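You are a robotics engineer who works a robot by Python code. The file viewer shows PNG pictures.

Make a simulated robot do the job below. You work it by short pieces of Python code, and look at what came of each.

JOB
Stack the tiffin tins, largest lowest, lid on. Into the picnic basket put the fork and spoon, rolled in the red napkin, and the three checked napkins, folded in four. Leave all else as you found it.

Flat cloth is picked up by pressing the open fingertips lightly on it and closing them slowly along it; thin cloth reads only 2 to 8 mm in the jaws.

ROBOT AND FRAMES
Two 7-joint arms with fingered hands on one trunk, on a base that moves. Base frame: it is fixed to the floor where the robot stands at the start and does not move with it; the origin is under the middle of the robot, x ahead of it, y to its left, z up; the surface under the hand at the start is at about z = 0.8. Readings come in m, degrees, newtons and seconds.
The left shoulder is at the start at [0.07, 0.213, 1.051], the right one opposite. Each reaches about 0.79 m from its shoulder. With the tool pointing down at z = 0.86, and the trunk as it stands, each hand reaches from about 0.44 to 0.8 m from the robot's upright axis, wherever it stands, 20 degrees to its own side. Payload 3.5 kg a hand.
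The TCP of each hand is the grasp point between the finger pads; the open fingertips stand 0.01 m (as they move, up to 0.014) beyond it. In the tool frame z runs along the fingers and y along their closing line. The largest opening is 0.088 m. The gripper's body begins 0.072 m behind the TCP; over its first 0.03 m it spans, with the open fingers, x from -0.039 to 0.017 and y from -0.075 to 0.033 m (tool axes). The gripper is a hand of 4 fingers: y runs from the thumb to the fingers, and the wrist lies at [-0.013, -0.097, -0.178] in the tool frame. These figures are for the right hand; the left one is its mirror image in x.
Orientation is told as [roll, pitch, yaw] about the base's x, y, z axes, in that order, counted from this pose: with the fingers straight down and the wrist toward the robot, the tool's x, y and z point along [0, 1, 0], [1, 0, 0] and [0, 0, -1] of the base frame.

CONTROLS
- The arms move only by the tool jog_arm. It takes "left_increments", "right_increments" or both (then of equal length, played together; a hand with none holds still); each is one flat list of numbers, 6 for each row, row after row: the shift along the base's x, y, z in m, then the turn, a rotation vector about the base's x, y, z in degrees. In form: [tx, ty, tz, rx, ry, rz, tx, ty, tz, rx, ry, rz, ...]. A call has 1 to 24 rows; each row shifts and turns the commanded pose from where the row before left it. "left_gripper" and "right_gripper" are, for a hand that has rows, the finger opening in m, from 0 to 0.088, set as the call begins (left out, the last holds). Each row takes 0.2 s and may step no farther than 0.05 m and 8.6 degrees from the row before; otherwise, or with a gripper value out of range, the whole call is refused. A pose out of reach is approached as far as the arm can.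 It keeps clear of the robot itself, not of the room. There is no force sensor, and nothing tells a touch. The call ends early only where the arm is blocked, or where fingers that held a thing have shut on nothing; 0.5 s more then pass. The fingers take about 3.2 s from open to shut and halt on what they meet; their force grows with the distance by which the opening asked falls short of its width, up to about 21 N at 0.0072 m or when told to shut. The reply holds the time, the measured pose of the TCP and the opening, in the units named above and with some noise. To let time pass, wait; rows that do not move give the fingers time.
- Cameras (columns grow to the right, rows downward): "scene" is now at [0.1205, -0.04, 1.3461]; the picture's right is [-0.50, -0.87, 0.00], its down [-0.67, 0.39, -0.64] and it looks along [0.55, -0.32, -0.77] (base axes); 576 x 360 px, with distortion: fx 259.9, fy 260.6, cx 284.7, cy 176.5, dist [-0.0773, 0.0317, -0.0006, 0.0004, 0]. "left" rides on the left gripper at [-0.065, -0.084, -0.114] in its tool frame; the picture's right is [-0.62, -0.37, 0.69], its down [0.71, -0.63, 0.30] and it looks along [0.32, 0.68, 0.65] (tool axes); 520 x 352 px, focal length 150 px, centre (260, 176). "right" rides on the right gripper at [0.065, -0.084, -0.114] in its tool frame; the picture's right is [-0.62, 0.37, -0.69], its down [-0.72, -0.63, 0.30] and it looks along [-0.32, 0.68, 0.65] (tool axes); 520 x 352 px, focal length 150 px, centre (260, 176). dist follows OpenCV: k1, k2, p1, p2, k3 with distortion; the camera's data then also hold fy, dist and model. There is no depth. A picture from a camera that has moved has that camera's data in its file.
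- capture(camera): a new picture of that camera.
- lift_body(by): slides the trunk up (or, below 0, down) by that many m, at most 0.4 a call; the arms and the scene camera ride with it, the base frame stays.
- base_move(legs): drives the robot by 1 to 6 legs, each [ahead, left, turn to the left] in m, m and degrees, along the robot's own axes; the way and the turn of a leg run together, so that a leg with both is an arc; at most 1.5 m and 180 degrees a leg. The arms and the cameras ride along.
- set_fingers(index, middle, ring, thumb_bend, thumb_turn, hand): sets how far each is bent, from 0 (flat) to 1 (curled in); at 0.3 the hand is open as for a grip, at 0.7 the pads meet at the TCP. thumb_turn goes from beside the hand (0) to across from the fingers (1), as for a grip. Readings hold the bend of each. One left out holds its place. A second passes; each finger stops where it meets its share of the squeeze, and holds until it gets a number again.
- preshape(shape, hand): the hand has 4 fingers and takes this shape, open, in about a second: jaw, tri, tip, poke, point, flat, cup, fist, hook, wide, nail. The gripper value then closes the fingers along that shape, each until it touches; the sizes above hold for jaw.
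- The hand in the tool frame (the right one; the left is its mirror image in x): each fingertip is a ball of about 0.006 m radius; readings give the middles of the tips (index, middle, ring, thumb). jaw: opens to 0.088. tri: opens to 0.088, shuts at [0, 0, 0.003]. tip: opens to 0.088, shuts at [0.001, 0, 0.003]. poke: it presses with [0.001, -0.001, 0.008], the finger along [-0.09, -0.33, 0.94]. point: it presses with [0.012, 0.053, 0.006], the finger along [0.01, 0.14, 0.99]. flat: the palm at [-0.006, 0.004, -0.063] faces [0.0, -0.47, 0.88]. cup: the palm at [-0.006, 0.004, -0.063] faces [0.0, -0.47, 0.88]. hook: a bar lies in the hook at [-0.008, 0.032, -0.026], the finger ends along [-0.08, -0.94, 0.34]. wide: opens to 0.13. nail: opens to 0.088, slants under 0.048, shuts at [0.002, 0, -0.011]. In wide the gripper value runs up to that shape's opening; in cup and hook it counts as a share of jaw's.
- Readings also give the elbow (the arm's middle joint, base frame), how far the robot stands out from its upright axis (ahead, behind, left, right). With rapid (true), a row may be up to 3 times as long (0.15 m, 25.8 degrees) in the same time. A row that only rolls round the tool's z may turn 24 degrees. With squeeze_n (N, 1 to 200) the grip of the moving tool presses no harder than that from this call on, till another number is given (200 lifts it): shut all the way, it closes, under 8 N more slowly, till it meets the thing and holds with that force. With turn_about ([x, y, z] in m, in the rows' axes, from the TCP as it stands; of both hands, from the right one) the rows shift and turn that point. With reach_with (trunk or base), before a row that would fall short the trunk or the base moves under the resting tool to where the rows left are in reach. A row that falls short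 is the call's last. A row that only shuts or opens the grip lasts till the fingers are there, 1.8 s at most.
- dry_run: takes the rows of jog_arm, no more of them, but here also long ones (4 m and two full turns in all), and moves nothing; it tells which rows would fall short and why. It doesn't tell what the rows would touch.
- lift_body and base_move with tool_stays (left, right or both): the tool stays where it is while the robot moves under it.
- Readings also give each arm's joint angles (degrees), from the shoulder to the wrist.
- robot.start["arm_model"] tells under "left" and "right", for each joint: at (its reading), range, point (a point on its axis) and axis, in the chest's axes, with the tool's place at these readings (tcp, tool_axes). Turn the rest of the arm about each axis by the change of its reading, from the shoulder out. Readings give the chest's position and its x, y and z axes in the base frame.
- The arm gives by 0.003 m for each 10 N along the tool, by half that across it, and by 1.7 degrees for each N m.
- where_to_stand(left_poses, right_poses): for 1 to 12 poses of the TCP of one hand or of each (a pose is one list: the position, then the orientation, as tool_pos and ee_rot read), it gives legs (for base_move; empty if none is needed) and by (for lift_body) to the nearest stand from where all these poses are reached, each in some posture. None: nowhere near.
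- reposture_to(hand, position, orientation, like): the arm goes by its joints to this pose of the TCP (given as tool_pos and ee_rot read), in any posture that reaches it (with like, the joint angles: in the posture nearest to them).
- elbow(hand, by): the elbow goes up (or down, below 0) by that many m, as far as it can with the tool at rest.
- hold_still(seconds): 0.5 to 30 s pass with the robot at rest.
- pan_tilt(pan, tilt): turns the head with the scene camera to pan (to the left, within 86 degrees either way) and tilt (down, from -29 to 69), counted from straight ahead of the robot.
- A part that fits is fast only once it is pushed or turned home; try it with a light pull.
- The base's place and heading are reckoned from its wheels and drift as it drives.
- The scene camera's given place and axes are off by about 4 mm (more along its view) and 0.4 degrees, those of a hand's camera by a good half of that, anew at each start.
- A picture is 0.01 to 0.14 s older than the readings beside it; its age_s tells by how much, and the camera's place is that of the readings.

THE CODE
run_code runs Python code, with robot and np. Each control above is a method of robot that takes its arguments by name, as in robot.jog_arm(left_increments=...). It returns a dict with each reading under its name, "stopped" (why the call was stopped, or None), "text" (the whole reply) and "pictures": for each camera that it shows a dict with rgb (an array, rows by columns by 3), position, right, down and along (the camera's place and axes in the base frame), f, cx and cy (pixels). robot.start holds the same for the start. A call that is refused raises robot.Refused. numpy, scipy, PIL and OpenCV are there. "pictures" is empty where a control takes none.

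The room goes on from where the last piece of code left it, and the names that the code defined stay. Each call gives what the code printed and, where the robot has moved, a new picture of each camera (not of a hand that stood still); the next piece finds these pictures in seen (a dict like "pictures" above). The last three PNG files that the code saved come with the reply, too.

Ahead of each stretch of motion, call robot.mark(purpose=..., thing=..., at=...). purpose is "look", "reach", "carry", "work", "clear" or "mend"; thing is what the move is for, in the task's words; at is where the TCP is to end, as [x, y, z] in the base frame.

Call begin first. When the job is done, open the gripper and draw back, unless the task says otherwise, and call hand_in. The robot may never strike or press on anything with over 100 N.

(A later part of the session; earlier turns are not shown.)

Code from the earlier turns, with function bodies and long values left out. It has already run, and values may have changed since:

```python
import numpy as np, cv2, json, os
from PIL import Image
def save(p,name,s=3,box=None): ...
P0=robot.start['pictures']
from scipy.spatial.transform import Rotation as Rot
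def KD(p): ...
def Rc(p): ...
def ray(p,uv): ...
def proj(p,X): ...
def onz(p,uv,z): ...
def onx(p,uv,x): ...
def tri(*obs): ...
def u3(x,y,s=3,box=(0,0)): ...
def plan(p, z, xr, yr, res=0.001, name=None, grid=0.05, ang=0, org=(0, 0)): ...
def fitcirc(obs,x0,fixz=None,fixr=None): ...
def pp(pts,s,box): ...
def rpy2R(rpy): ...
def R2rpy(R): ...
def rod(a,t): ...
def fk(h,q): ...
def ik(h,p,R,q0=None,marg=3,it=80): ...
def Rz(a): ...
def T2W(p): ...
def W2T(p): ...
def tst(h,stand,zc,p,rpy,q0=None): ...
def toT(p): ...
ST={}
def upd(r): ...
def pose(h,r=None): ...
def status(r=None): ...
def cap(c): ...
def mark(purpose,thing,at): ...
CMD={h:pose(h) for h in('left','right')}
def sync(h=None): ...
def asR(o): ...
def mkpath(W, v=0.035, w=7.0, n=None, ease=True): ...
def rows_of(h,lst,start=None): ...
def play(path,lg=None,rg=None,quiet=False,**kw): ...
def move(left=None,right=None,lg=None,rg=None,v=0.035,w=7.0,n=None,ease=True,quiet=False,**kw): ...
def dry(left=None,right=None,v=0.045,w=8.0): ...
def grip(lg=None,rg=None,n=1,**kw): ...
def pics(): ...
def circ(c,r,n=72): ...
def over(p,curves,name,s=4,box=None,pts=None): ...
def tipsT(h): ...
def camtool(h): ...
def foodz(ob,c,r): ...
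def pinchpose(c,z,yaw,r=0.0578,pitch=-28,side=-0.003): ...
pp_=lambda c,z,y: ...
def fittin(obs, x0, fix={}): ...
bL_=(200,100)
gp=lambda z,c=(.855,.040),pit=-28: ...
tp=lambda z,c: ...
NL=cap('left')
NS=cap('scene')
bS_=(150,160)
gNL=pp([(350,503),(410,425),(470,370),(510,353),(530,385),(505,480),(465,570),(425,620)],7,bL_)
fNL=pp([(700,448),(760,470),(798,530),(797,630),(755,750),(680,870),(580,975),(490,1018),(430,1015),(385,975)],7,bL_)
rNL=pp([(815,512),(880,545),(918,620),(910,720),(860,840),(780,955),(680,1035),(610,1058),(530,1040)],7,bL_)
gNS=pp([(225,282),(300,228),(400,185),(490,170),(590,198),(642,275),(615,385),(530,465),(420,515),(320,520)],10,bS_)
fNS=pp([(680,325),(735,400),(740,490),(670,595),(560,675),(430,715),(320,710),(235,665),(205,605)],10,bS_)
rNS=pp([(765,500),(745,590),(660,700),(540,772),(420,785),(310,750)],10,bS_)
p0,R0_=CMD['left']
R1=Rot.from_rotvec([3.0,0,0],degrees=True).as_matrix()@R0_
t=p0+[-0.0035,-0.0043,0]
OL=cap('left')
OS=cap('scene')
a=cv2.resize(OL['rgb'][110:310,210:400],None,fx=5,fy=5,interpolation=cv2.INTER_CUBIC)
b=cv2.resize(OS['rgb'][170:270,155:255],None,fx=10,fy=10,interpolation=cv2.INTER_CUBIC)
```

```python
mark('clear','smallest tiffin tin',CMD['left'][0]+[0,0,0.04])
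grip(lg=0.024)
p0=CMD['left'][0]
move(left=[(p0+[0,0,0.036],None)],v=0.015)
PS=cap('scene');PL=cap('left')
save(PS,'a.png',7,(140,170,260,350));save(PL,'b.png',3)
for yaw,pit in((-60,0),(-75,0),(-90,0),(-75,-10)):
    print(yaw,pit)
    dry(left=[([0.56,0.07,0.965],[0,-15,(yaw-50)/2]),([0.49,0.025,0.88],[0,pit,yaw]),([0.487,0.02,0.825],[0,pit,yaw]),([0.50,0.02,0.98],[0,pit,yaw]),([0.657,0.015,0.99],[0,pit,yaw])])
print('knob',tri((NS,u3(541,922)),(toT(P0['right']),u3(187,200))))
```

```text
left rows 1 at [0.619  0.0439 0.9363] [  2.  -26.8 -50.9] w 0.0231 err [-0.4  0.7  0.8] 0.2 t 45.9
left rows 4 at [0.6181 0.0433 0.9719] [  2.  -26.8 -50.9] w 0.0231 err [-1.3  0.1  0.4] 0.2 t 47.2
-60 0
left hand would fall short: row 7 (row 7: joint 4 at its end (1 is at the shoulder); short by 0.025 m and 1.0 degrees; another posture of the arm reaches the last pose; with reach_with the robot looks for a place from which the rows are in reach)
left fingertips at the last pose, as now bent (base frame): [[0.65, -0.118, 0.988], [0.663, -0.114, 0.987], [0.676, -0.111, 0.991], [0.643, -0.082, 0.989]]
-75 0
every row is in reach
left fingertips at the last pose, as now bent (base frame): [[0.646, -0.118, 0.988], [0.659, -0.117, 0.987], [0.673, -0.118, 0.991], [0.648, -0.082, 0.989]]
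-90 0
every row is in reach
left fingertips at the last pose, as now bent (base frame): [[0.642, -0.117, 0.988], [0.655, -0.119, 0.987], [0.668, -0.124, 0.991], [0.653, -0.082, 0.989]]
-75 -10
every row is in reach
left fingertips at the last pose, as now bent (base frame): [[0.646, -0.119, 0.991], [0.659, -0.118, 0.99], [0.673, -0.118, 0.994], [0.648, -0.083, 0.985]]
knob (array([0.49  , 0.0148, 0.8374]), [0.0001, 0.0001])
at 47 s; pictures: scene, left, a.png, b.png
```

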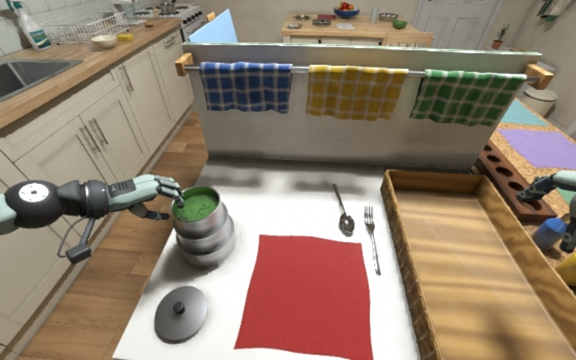

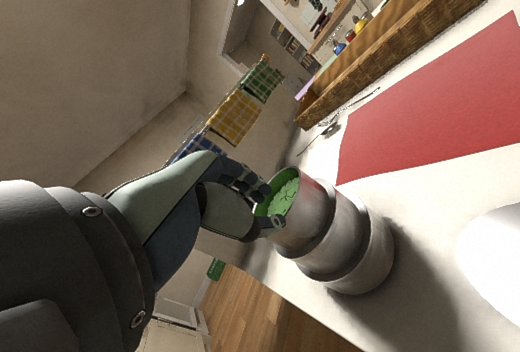

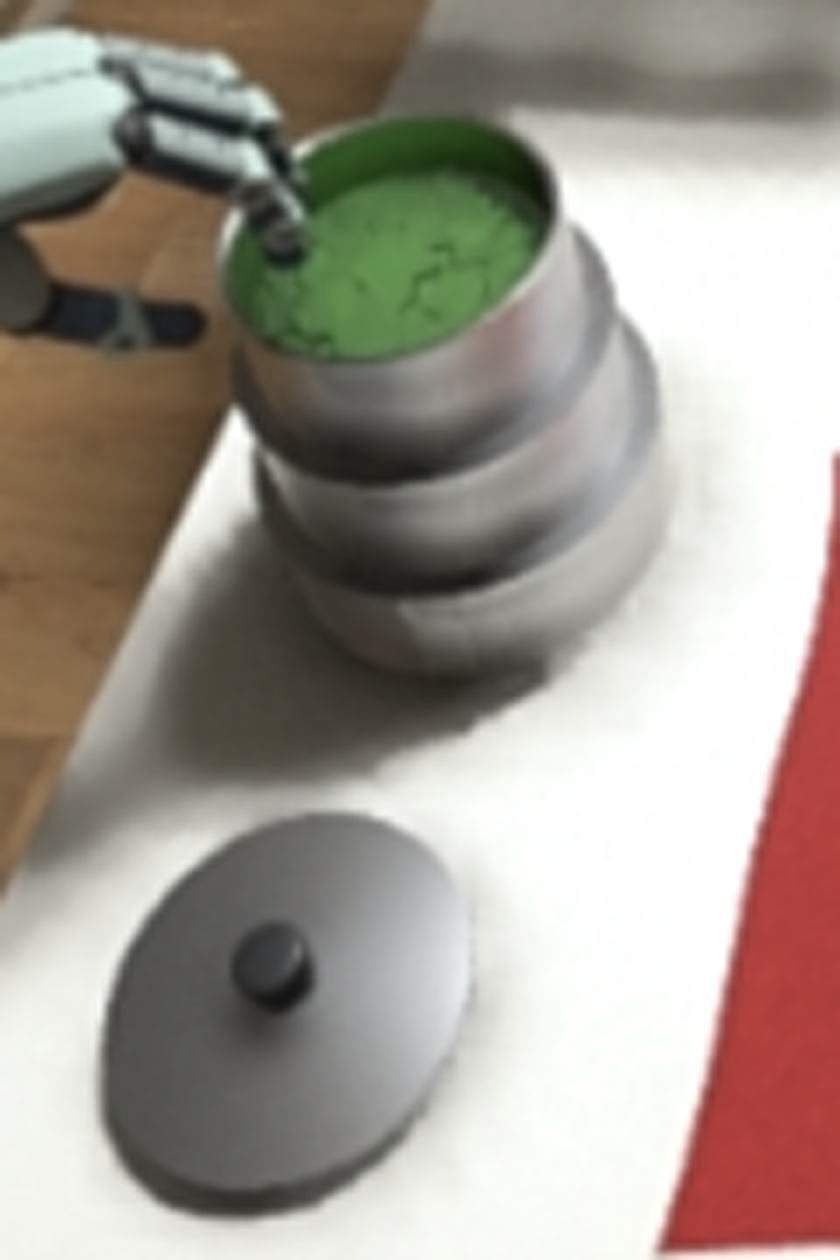

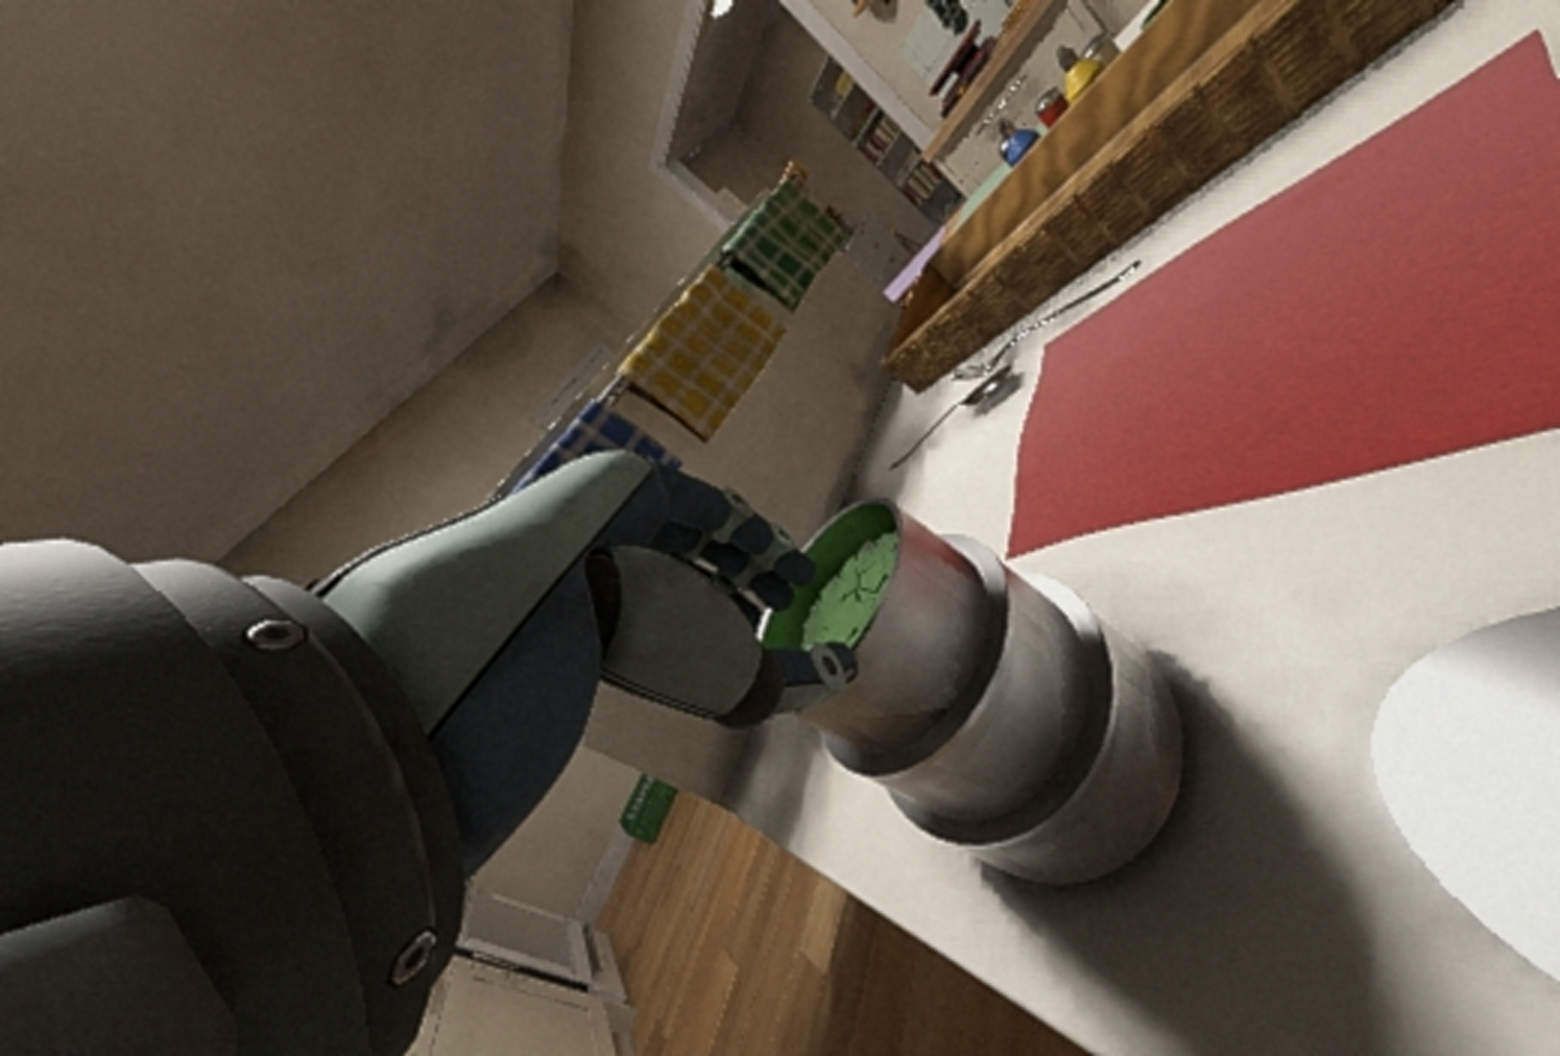

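```python
mark('reach','tiffin lid',[0.484,0.02,0.823])
move(left=[([0.56,0.06,0.968],[0,-16,-64]),([0.50,0.03,0.91],[0,-3,-78]),([0.484,0.02,0.858],[0,0,-80])],lg=0.044,v=0.03)
QL=cap('left');QS=cap('scene')
over(QL,[circ([.486,.02,.81],.0533),circ([.486,.02,.832],.01,24),tipsT('left')],'a.png',7,(210,120,390,300));status()
```

```text
left rows 9 at [0.4831 0.0203 0.859 ] [  0.1  -0.3 -79.9] w 0.0434 err [-0.9  0.3  1. ] 0.3 t 49.8
t 49.8 stopped None base [ 0.1765 -0.2136] 0.2 zc 1.05
  left [0.4831 0.0203 0.859 ] [  0.1  -0.3 -79.9] w 0.0434 jaw q [148.5, 4.5, -44.0, 138.8, -56.6, -26.7, -102.5] elb [0.42 0.04 1.29]
  right [ 0.5916 -0.5928  1.0442] [0.  0.  0.4] w 0.0878 jaw q [154.4, -12.6, -71.8, 115.0, -68.3, -19.3, -12.1] elb [ 0.38 -0.39  1.31]
at 50 s; pictures: scene, left, a.png
```

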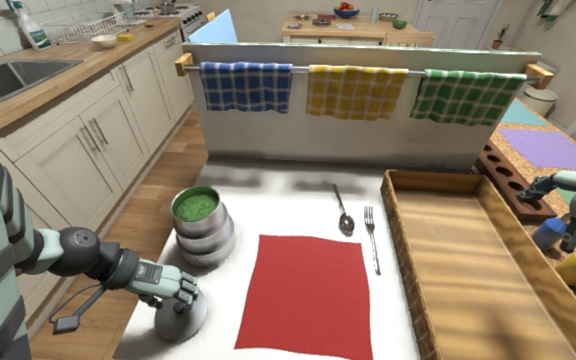

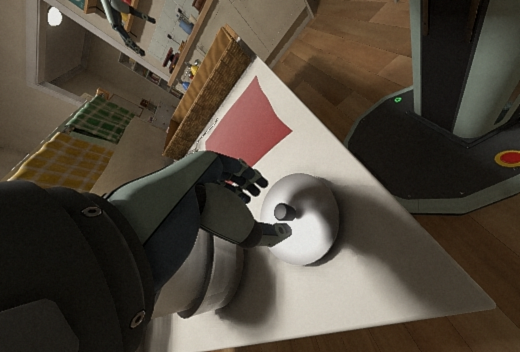

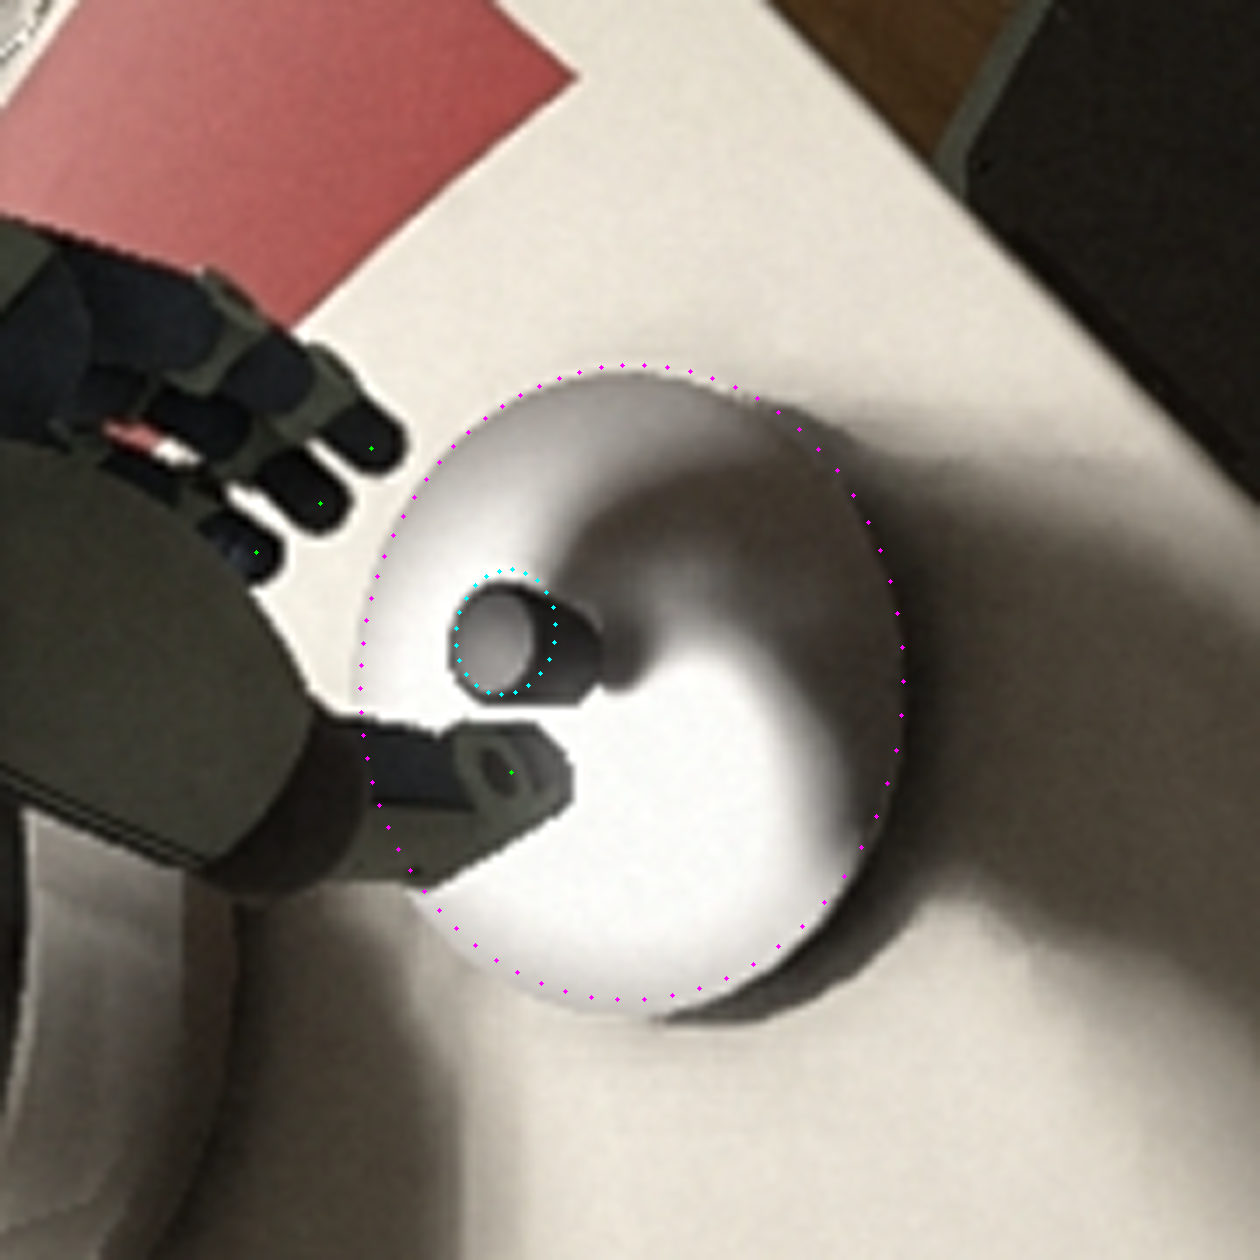

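```python
move(left=[([0.4842,0.023,0.8275],[0,0,-80])],v=0.012)
grip(lg=0.0,squeeze_n=15);print(ST['left_fingertips'])
mark('carry','tiffin lid',[0.654,0.016,0.974])
move(left=[([0.4842,0.023,0.85],None)],v=0.01)
RL=cap('left');over(RL,[circ([.4855,.0235,.834],.0533),tipsT('left')],'a.png',6,(200,110,400,300))
```

```text
left rows 4 at [0.4837 0.0238 0.8279] [  0.   -0.3 -79.9] w 0.0434 err [-0.5  0.8  0.4] 0.3 t 51.1
left rows 1 at [0.4836 0.0239 0.8282] [  0.1  -0.3 -79.9] w 0.0112 err [-0.6  0.9  0.7] 0.3 t 53.2
[[-0.005, 0.0028, 0.0009], [0.0087, 0.0123, 0.0035], [0.0234, 0.0062, 0.0], [-0.0021, -0.0074, 0.0013]]
STOPPED stopped in row 4 (left hand): the held thing left the tool; the commanded pose is now the measured one
clock: 54.5
left_tool_pos: [0.4797, -0.0619, 0.8511]
left_ee_rot: [0.1, -0.3, -90.1]
left_width: 0.0
left_shape: jaw
left_bend: [0.7, 0.71, 0.71, 0.7, 1.0]
left_fingertips: [[-0.0049, 0.0026, 0.0036], [0.0088, 0.0034, 0.0028], [0.0241, 0.0014, -0.0001], [0.0003, -0.0044, 0.0012]]
left_joint angles: [146.5, 5.1, -44.6, 138.3, -57.3, -25.9, -103.6]
left_elbow: [0.4258, -0.0311, 1.2819]
right_tool_pos: [0.4774, -0.6881, 1.0442]
right_ee_rot: [0.0, 0.0, -9.8]
right_width: 0.0878
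right_shape: jaw
right_bend: [0.3, 0.3, 0.3, 0.3, 0.97]
right_fingertips: [[0.0054, 0.049, 0.0017], [-0.0094, 0.0502, 0.
left rows 4 at [0.4831 0.024  0.8511] [  0.1  -0.3 -79.9] w 0.0 err [0. 0. 0.] 0.0 t 54.5
at 55 s; pictures: scene, left, a.png
```

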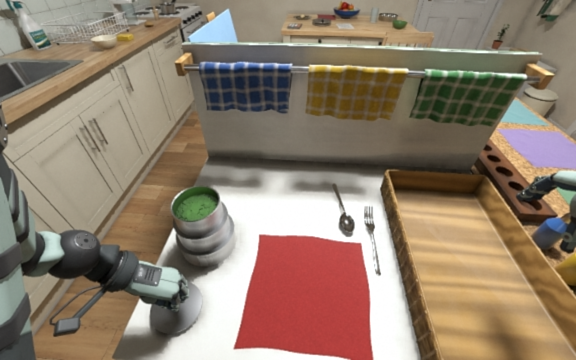

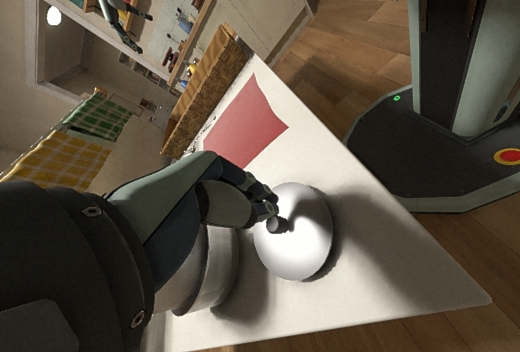

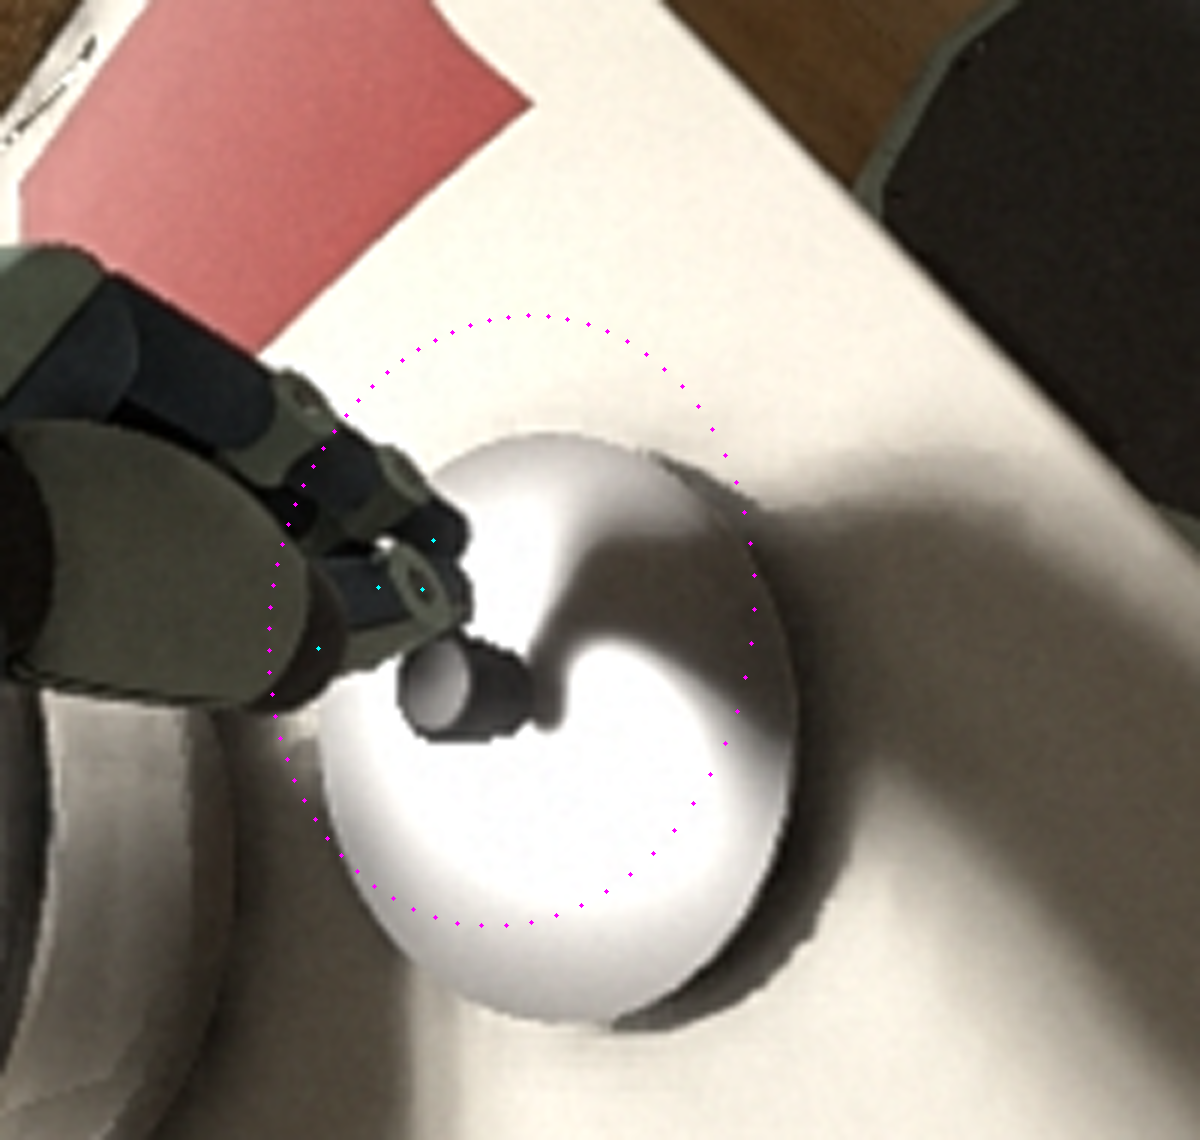

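```python
bb=(200,110)
lR=(RL,pp([(440,468),(550,432),(660,462),(750,550),(795,690),(780,850),(710,965),(600,1022),(490,1010),(390,930),(332,820),(322,730)],6,bb))
lQ=(QL,pp([(640,372),(750,400),(850,490),(900,640),(885,800),(810,935),(690,1008),(580,1010),(470,955),(360,680),(400,525),(510,412)],7,(210,120)))
for z in(.808,.81,.812,.814): print(z,fitcirc([lR],[.49,.03,.81,.053],fixz=z),fitcirc([lQ],[.49,.03,.81,.053],fixz=z))
for z in(.832,.835,.838):print(z,onz(RL,u3(437,685,6,bb),z),onz(QL,u3(497,643,7,(210,120)),z))
RS=cap('scene');save(RS,'a.png',10,(135,260,225,350))
```

```text
0.808 (array([0.4988, 0.035 , 0.808 , 0.0549]), 0.0003) (array([0.4878, 0.0208, 0.808 , 0.0541]), 0.0004)
0.81 (array([0.4975, 0.0358, 0.81  , 0.0542]), 0.0003) (array([0.4868, 0.0217, 0.81  , 0.0535]), 0.0004)
0.812 (array([0.4963, 0.0366, 0.812 , 0.0535]), 0.0003) (array([0.4857, 0.0225, 0.812 , 0.0528]), 0.0004)
0.814 (array([0.4951, 0.0373, 0.814 , 0.0528]), 0.0003) (array([0.4847, 0.0234, 0.814 , 0.0521]), 0.0004)
0.832 [0.4983 0.0359 0.832 ] [0.488  0.0212 0.832 ]
0.835 [0.4962 0.0373 0.835 ] [0.4862 0.0227 0.835 ]
0.838 [0.4941 0.0386 0.838 ] [0.4844 0.0242 0.838 ]
at 55 s; pictures: a.png
```

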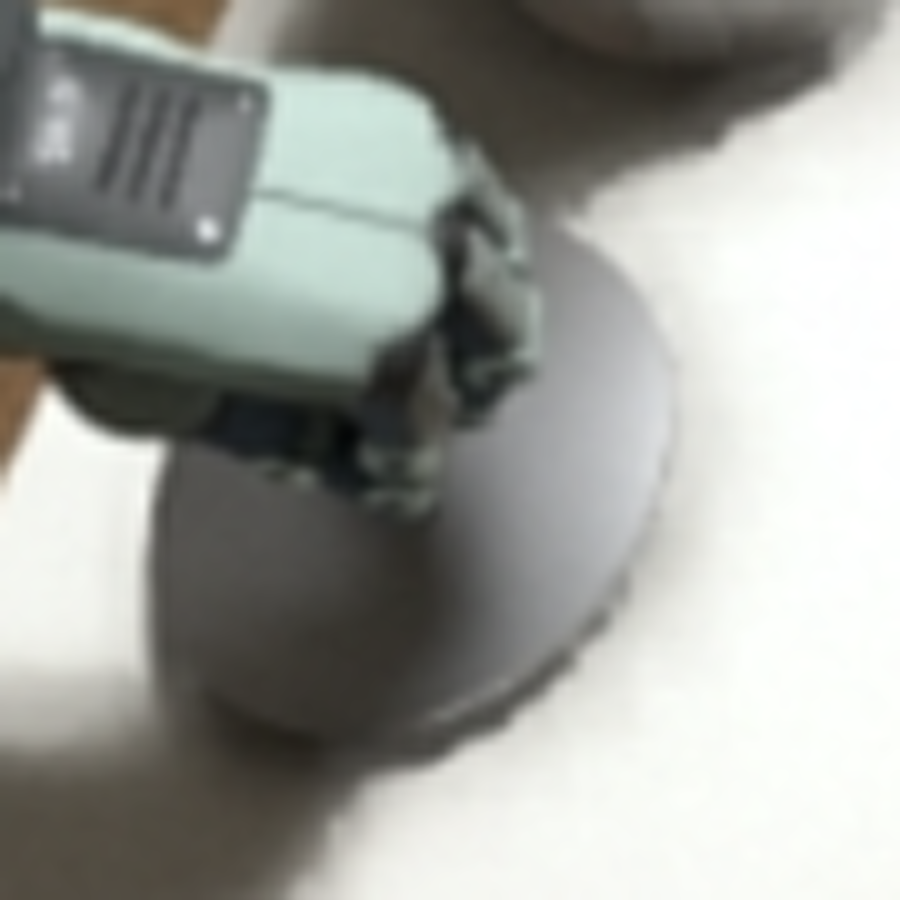

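```python
mark('mend','tiffin lid',[0.497,0.036,0.8275])
move(left=[([0.4972,0.0355,0.851],[0,0,-80])],lg=0.036,n=5)
move(left=[([0.4972,0.0355,0.827],[0,0,-80])],v=0.012)
SL0=cap('left')
grip(lg=0.0125);print(ST['left_fingertips'])
SL=cap('left')
a=over(SL0,[tipsT('left')[:1]*0+pose('left')[0]],None,9,(220,150,320,250));b=over(SL,[tipsT('left')],None,9,(220,150,320,250))
Image.fromarray(np.hstack([a,b])).save('a.png')
```

```text
left rows 5 at [0.4977 0.0355 0.8508] [  0.   -0.3 -80. ] w 0.036 err [ 0.5 -0.  -0.2] 0.3 t 55.8
left rows 4 at [0.4972 0.0355 0.8272] [  0.   -0.3 -79.9] w 0.036 err [-0.   0.   0.2] 0.3 t 57.1
left rows 1 at [0.4974 0.0355 0.8272] [  0.   -0.3 -80. ] w 0.0157 err [0.2 0.  0.2] 0.3 t 58.4
[[-0.0059, 0.0136, 0.0031], [0.0096, 0.0119, 0.0025], [0.0233, 0.0088, 0.0001], [0.0008, -0.0119, 0.0017]]
at 58 s; pictures: scene, left, a.png
```

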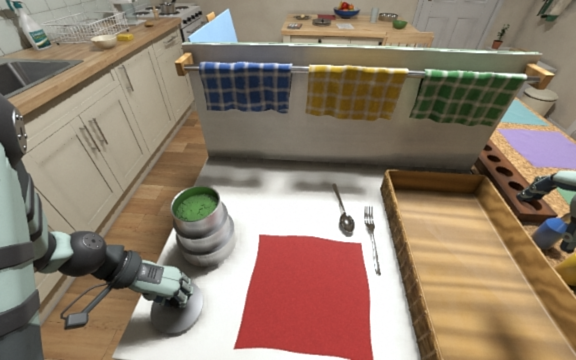

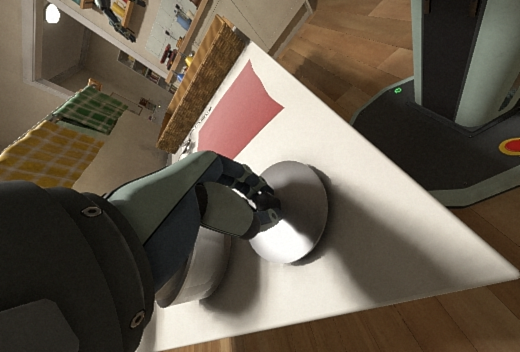

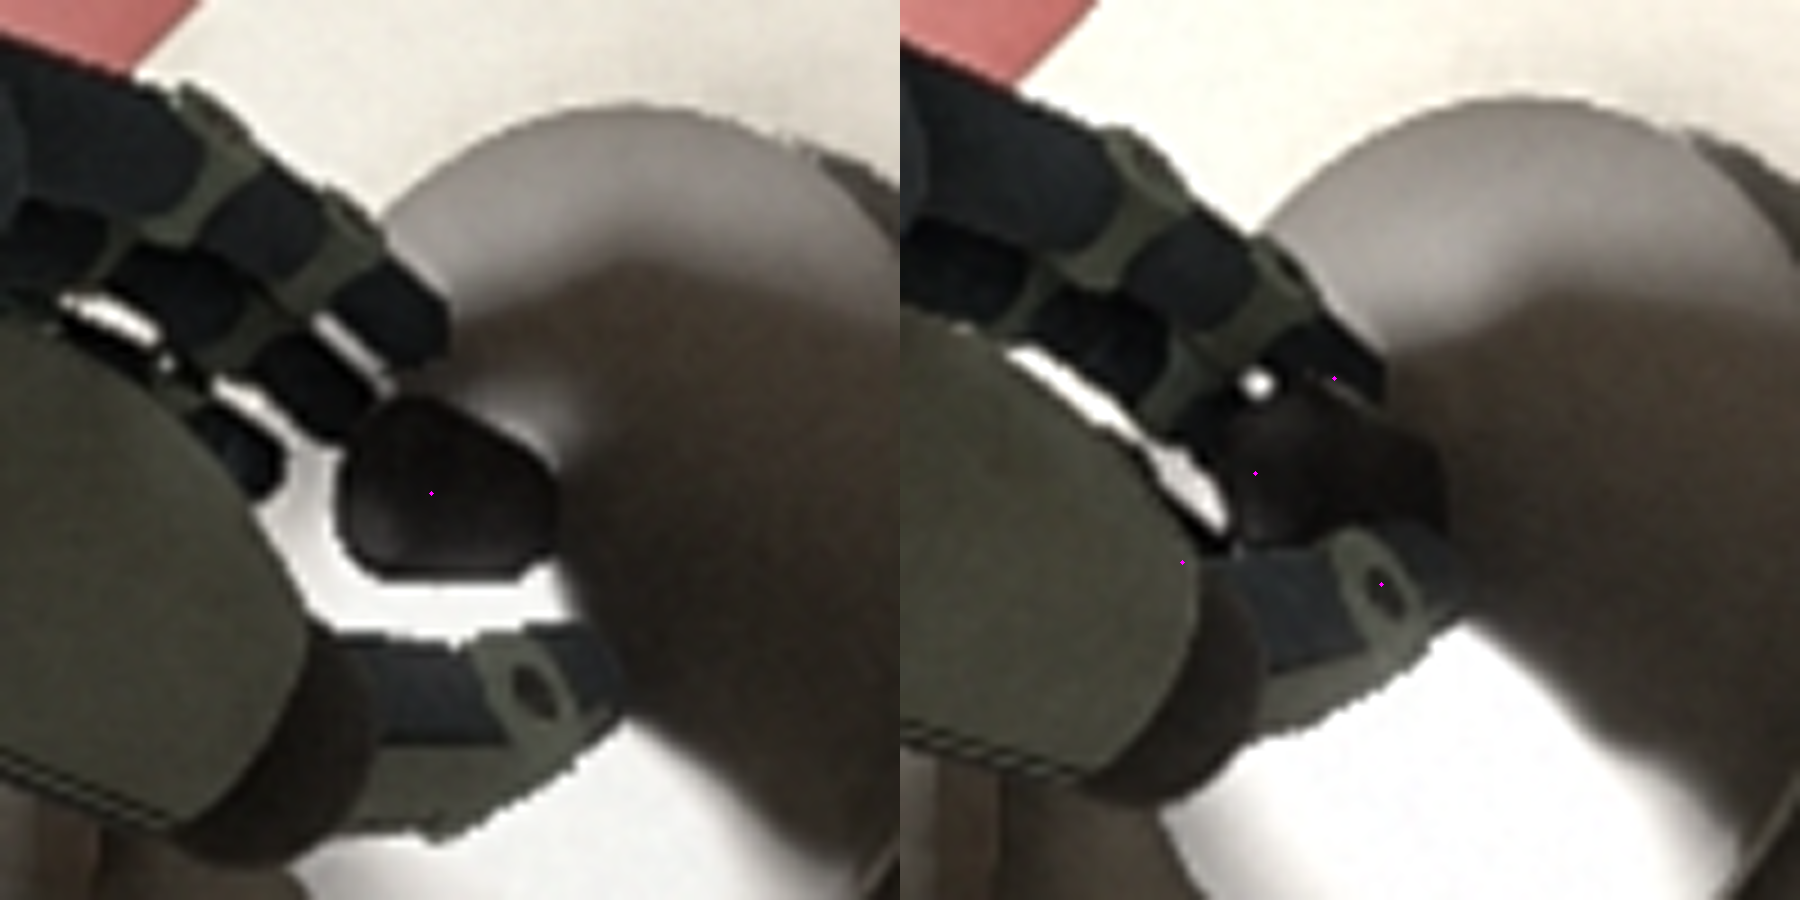

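```python
mark('carry','tiffin lid',[0.654,0.017,0.973])
move(left=[([0.4975,0.0355,0.85],None)],v=0.01)
TL=cap('left');print(ST['left_fingertips'])
ok=ST['left_width']>0.012 and not ST['stopped']
if ok:
    move(left=[([0.505,0.035,0.95],None),([0.55,0.03,0.998],None),([0.625,0.02,1.0],None),([0.654,0.017,0.989],None)],v=0.028)
UL=cap('left');US=cap('scene');print(ST['left_fingertips'])
save(UL,'a.png',6,(200,120,400,320));save(US,'b.png',10,(150,165,260,275))
```

```text
left rows 4 at [0.4974 0.036  0.8499] [  0.   -0.3 -80. ] w 0.0154 err [-0.1  0.5 -0.1] 0.3 t 59.7
[[-0.005, 0.0128, 0.0033], [0.0099, 0.0115, 0.0031], [0.0222, 0.0079, 0.0004], [-0.0001, -0.013, 0.0019]]
left rows 11 at [0.6546 0.0174 0.9889] [ -0.1  -0.2 -80.2] w 0.0129 err [ 0.6  0.4 -0.1] 0.3 t 62.4
[[-0.0063, 0.0126, 0.0032], [0.0099, 0.0115, 0.0031], [0.0233, 0.0068, -0.0002], [0.0, -0.0146, 0.0032]]
at 62 s; pictures: scene, left, a.png, b.png
```

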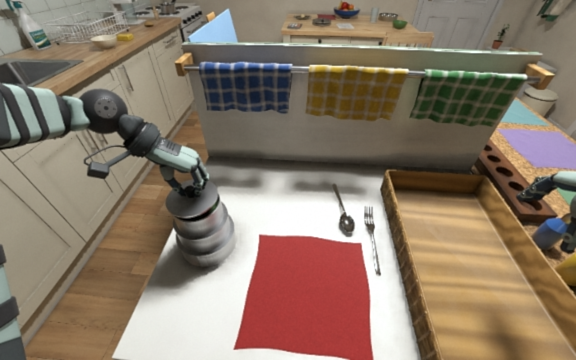

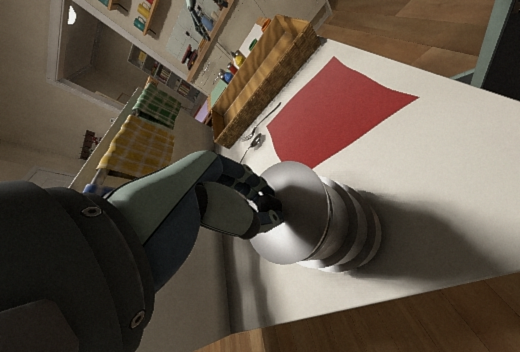

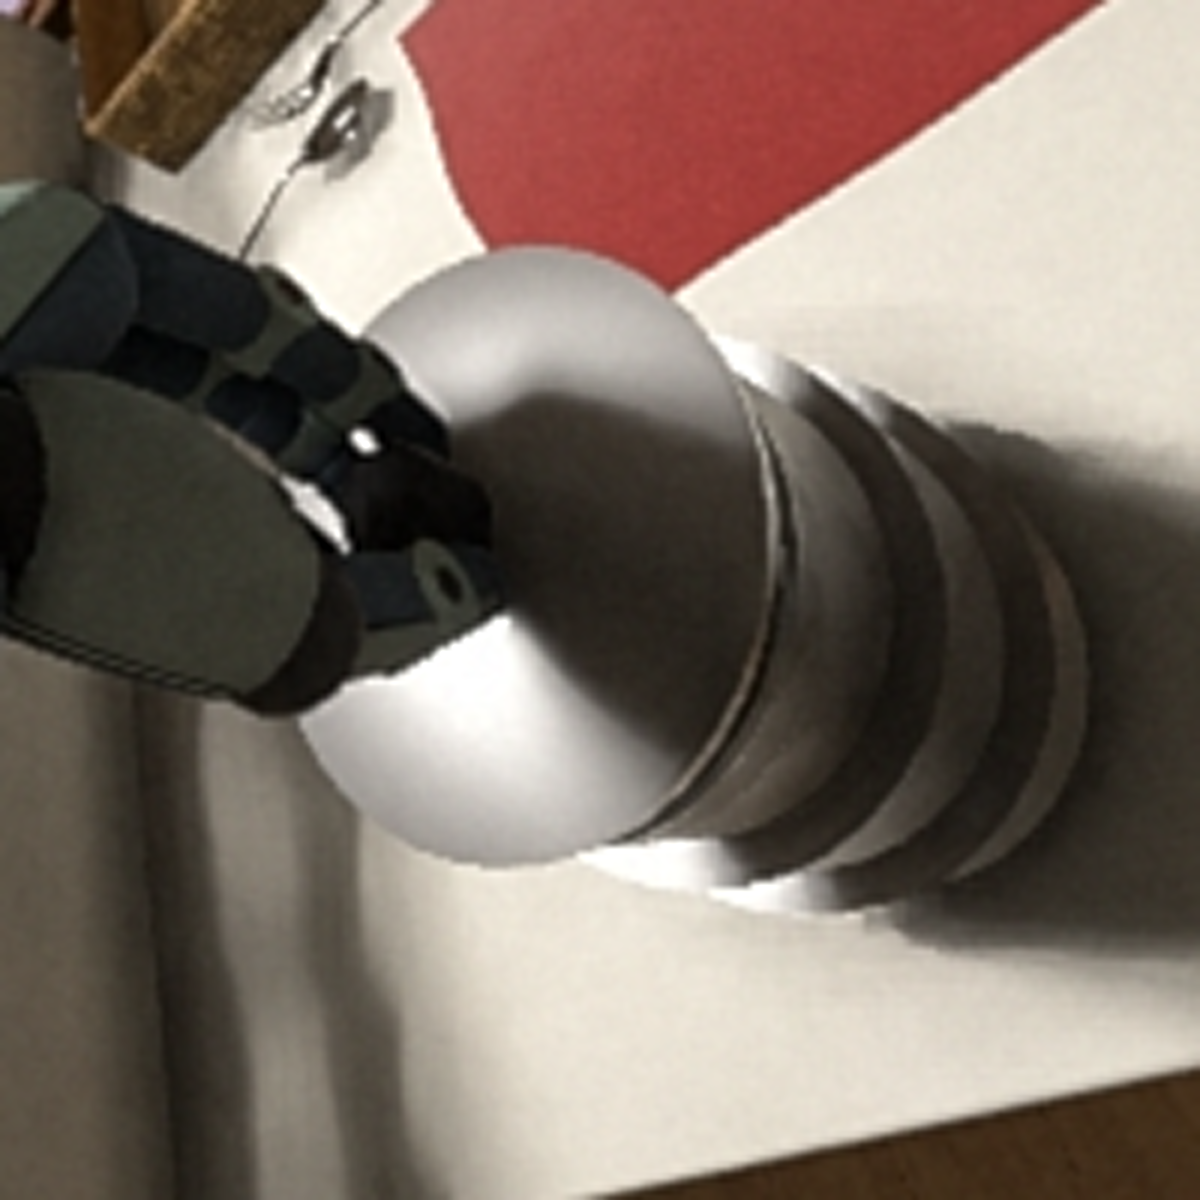

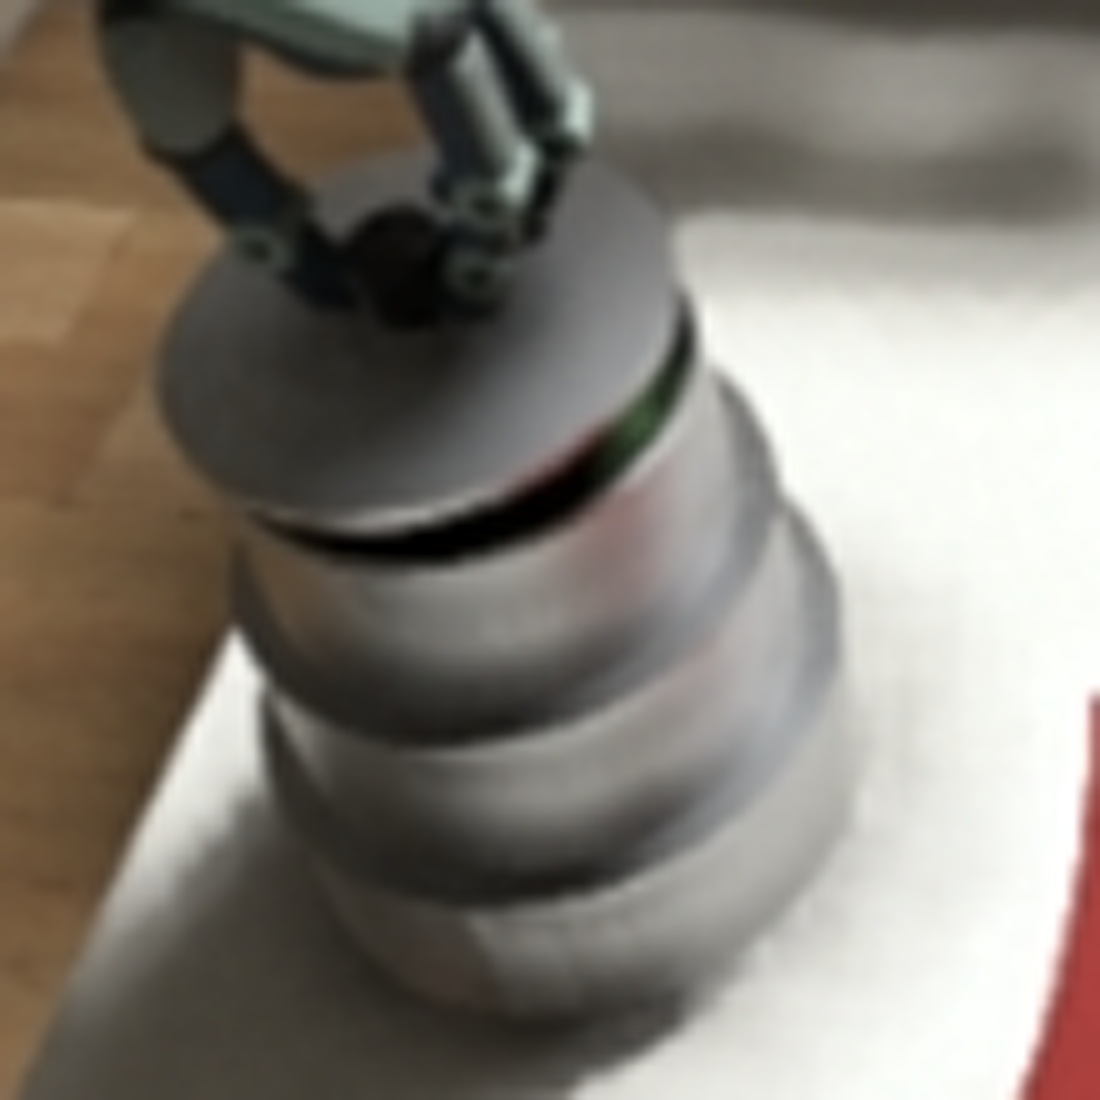

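```python
bb=(200,120);bs=(150,165)
lU=(UL,pp([(368,325),(440,270),(530,245),(630,268),(710,340),(757,450),(768,570),(735,700),(660,805),(570,858),(490,865),(380,820),(302,725)],6,bb))
gU=(UL,pp([(762,425),(786,500),(790,570),(770,660),(720,760),(660,820)],6,bb))
fU=(UL,pp([(745,345),(830,385),(905,475),(945,600),(930,730),(860,825),(770,880),(690,890),(600,865)],6,bb))
lUS=(US,pp([(157,375),(185,300),(320,185),(400,152),(610,165),(675,260),(655,355),(580,440),(470,505),(350,530),(240,505),(178,445)],10,bs))
gUS=(US,pp([(690,310),(685,380),(630,465),(540,537),(430,568),(330,558),(260,525)],10,bs))
gPS=(PS,pp([(222,250),(310,155),(430,115),(510,135),(555,200),(520,285),(430,350),(330,362),(250,325)],7,(140,170)))
print('lid L',fitcirc([lU],[.65,.02,.97,.053],fixr=.0535),fitcirc([lU],[.65,.02,.97,.053],fixz=.973))
print('rim L',fitcirc([gU],[.65,.02,.95,.05],fixr=.051,fixz=.953),'flange',fitcirc([fU],[.65,.02,.905,.06],fixr=.0605),fitcirc([fU],[.65,.02,.905,.06],fixz=.906))
print('lid S',fitcirc([lUS],[.65,.02,.97,.053],fixz=.970),'rim S',fitcirc([gUS],[.65,.02,.95,.05],fixz=.951),fitcirc([gPS],[.65,.02,.95,.05],fixz=.951))
```

```text
lid L (array([0.6542, 0.0171, 0.9731, 0.0535]), 0.0004) (array([0.6542, 0.0171, 0.973 , 0.0535]), 0.0004)
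rim L (array([0.6567, 0.017 , 0.953 , 0.051 ]), 0.0005) flange (array([0.6574, 0.0177, 0.9032, 0.0605]), 0.0002) (array([0.6563, 0.0187, 0.906 , 0.0597]), 0.0002)
lid S (array([0.6617, 0.0165, 0.97  , 0.0531]), 0.0012) rim S (array([0.6632, 0.0146, 0.951 , 0.0501]), 0.0008) (array([0.6617, 0.0132, 0.951 , 0.0493]), 0.0011)
at 62 s; pictures: none, as the robot has not moved
```

```python
move(left=[([0.6562,0.0163,0.984],None),([0.6562,0.0163,0.9705],None)],v=0.005)
VL=cap('left');VS=cap('scene');print(ST['left_fingertips'])
a=over(VL,[circ([.6567,.017,.956],.0535,36)],None,5,(200,120,400,320));b=cv2.resize(VS['rgb'][170:270,155:255],None,fx=10,fy=10,interpolation=cv2.INTER_CUBIC)
Image.fromarray(np.hstack([a,b])).save('a.png')
```

```text
left rows 5 at [0.6566 0.0169 0.9709] [  0.   -0.1 -80.2] w 0.0133 err [0.4 0.6 0.4] 0.2 t 64.0
[[-0.0044, 0.0133, 0.0027], [0.0099, 0.0115, 0.0031], [0.0233, 0.0068, -0.0002], [0.0001, -0.0138, 0.0038]]
at 64 s; pictures: scene, left, a.png
```

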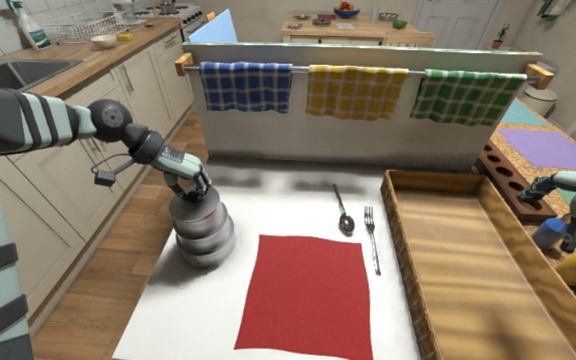

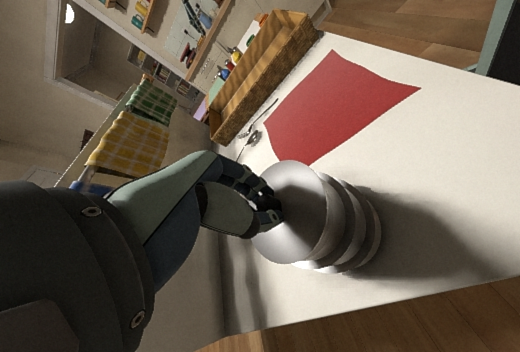

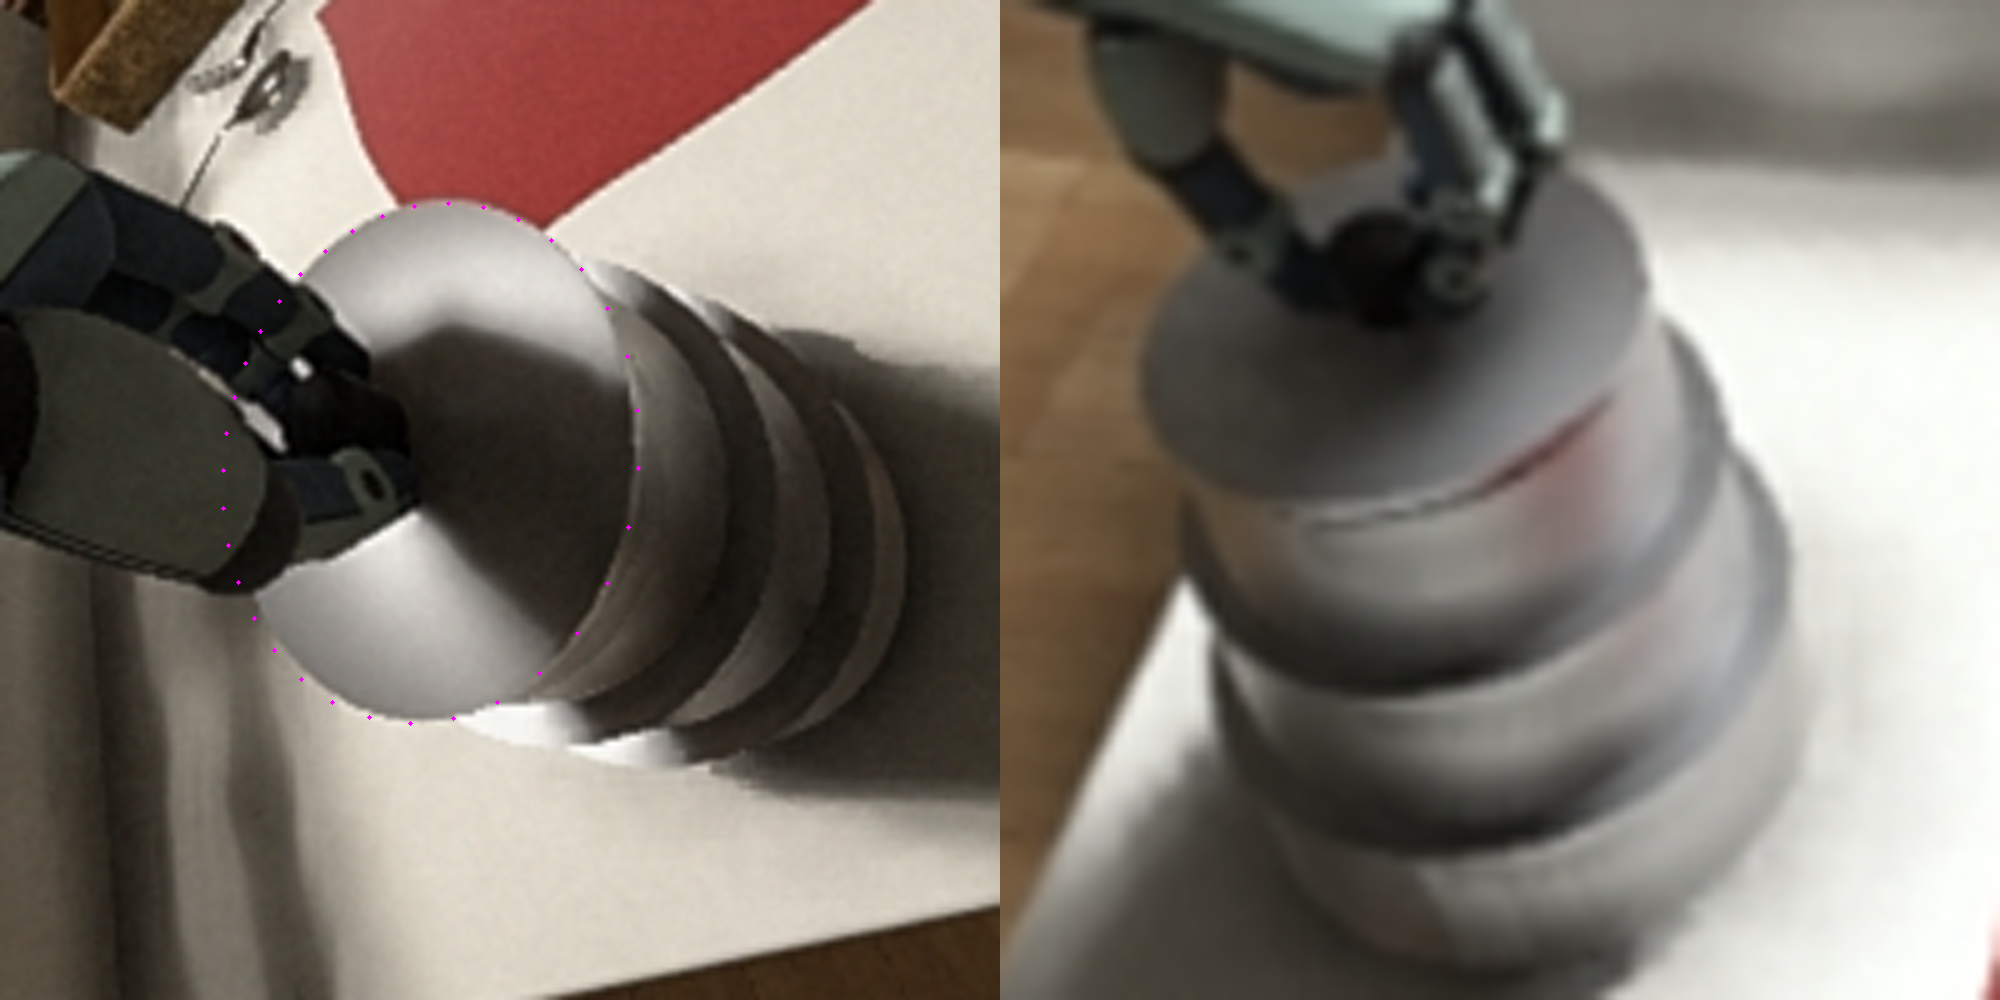

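```python
mark('work','tiffin lid',[0.6562,0.0163,0.966])
move(left=[([0.6562,0.0163,0.9655],None)],n=2)
WL=cap('left');WS=cap('scene');print(ST['left_fingertips'])
a=over(WL,[circ([.6567,.017,.956],.0535,36)],None,5,(200,120,400,320));b=cv2.resize(WS['rgb'][170:270,155:255],None,fx=10,fy=10,interpolation=cv2.INTER_CUBIC)
Image.fromarray(np.hstack([a,b])).save('a.png')
```

```text
left rows 2 at [0.6563 0.0168 0.9669] [  0.   -0.2 -80.2] w 0.014 err [0.1 0.5 1.4] 0.3 t 64.9
[[-0.0044, 0.0133, 0.0027], [0.0091, 0.0125, 0.0032], [0.0233, 0.0068, -0.0002], [0.0, -0.0139, 0.0011]]
at 65 s; pictures: scene, left, a.png
```

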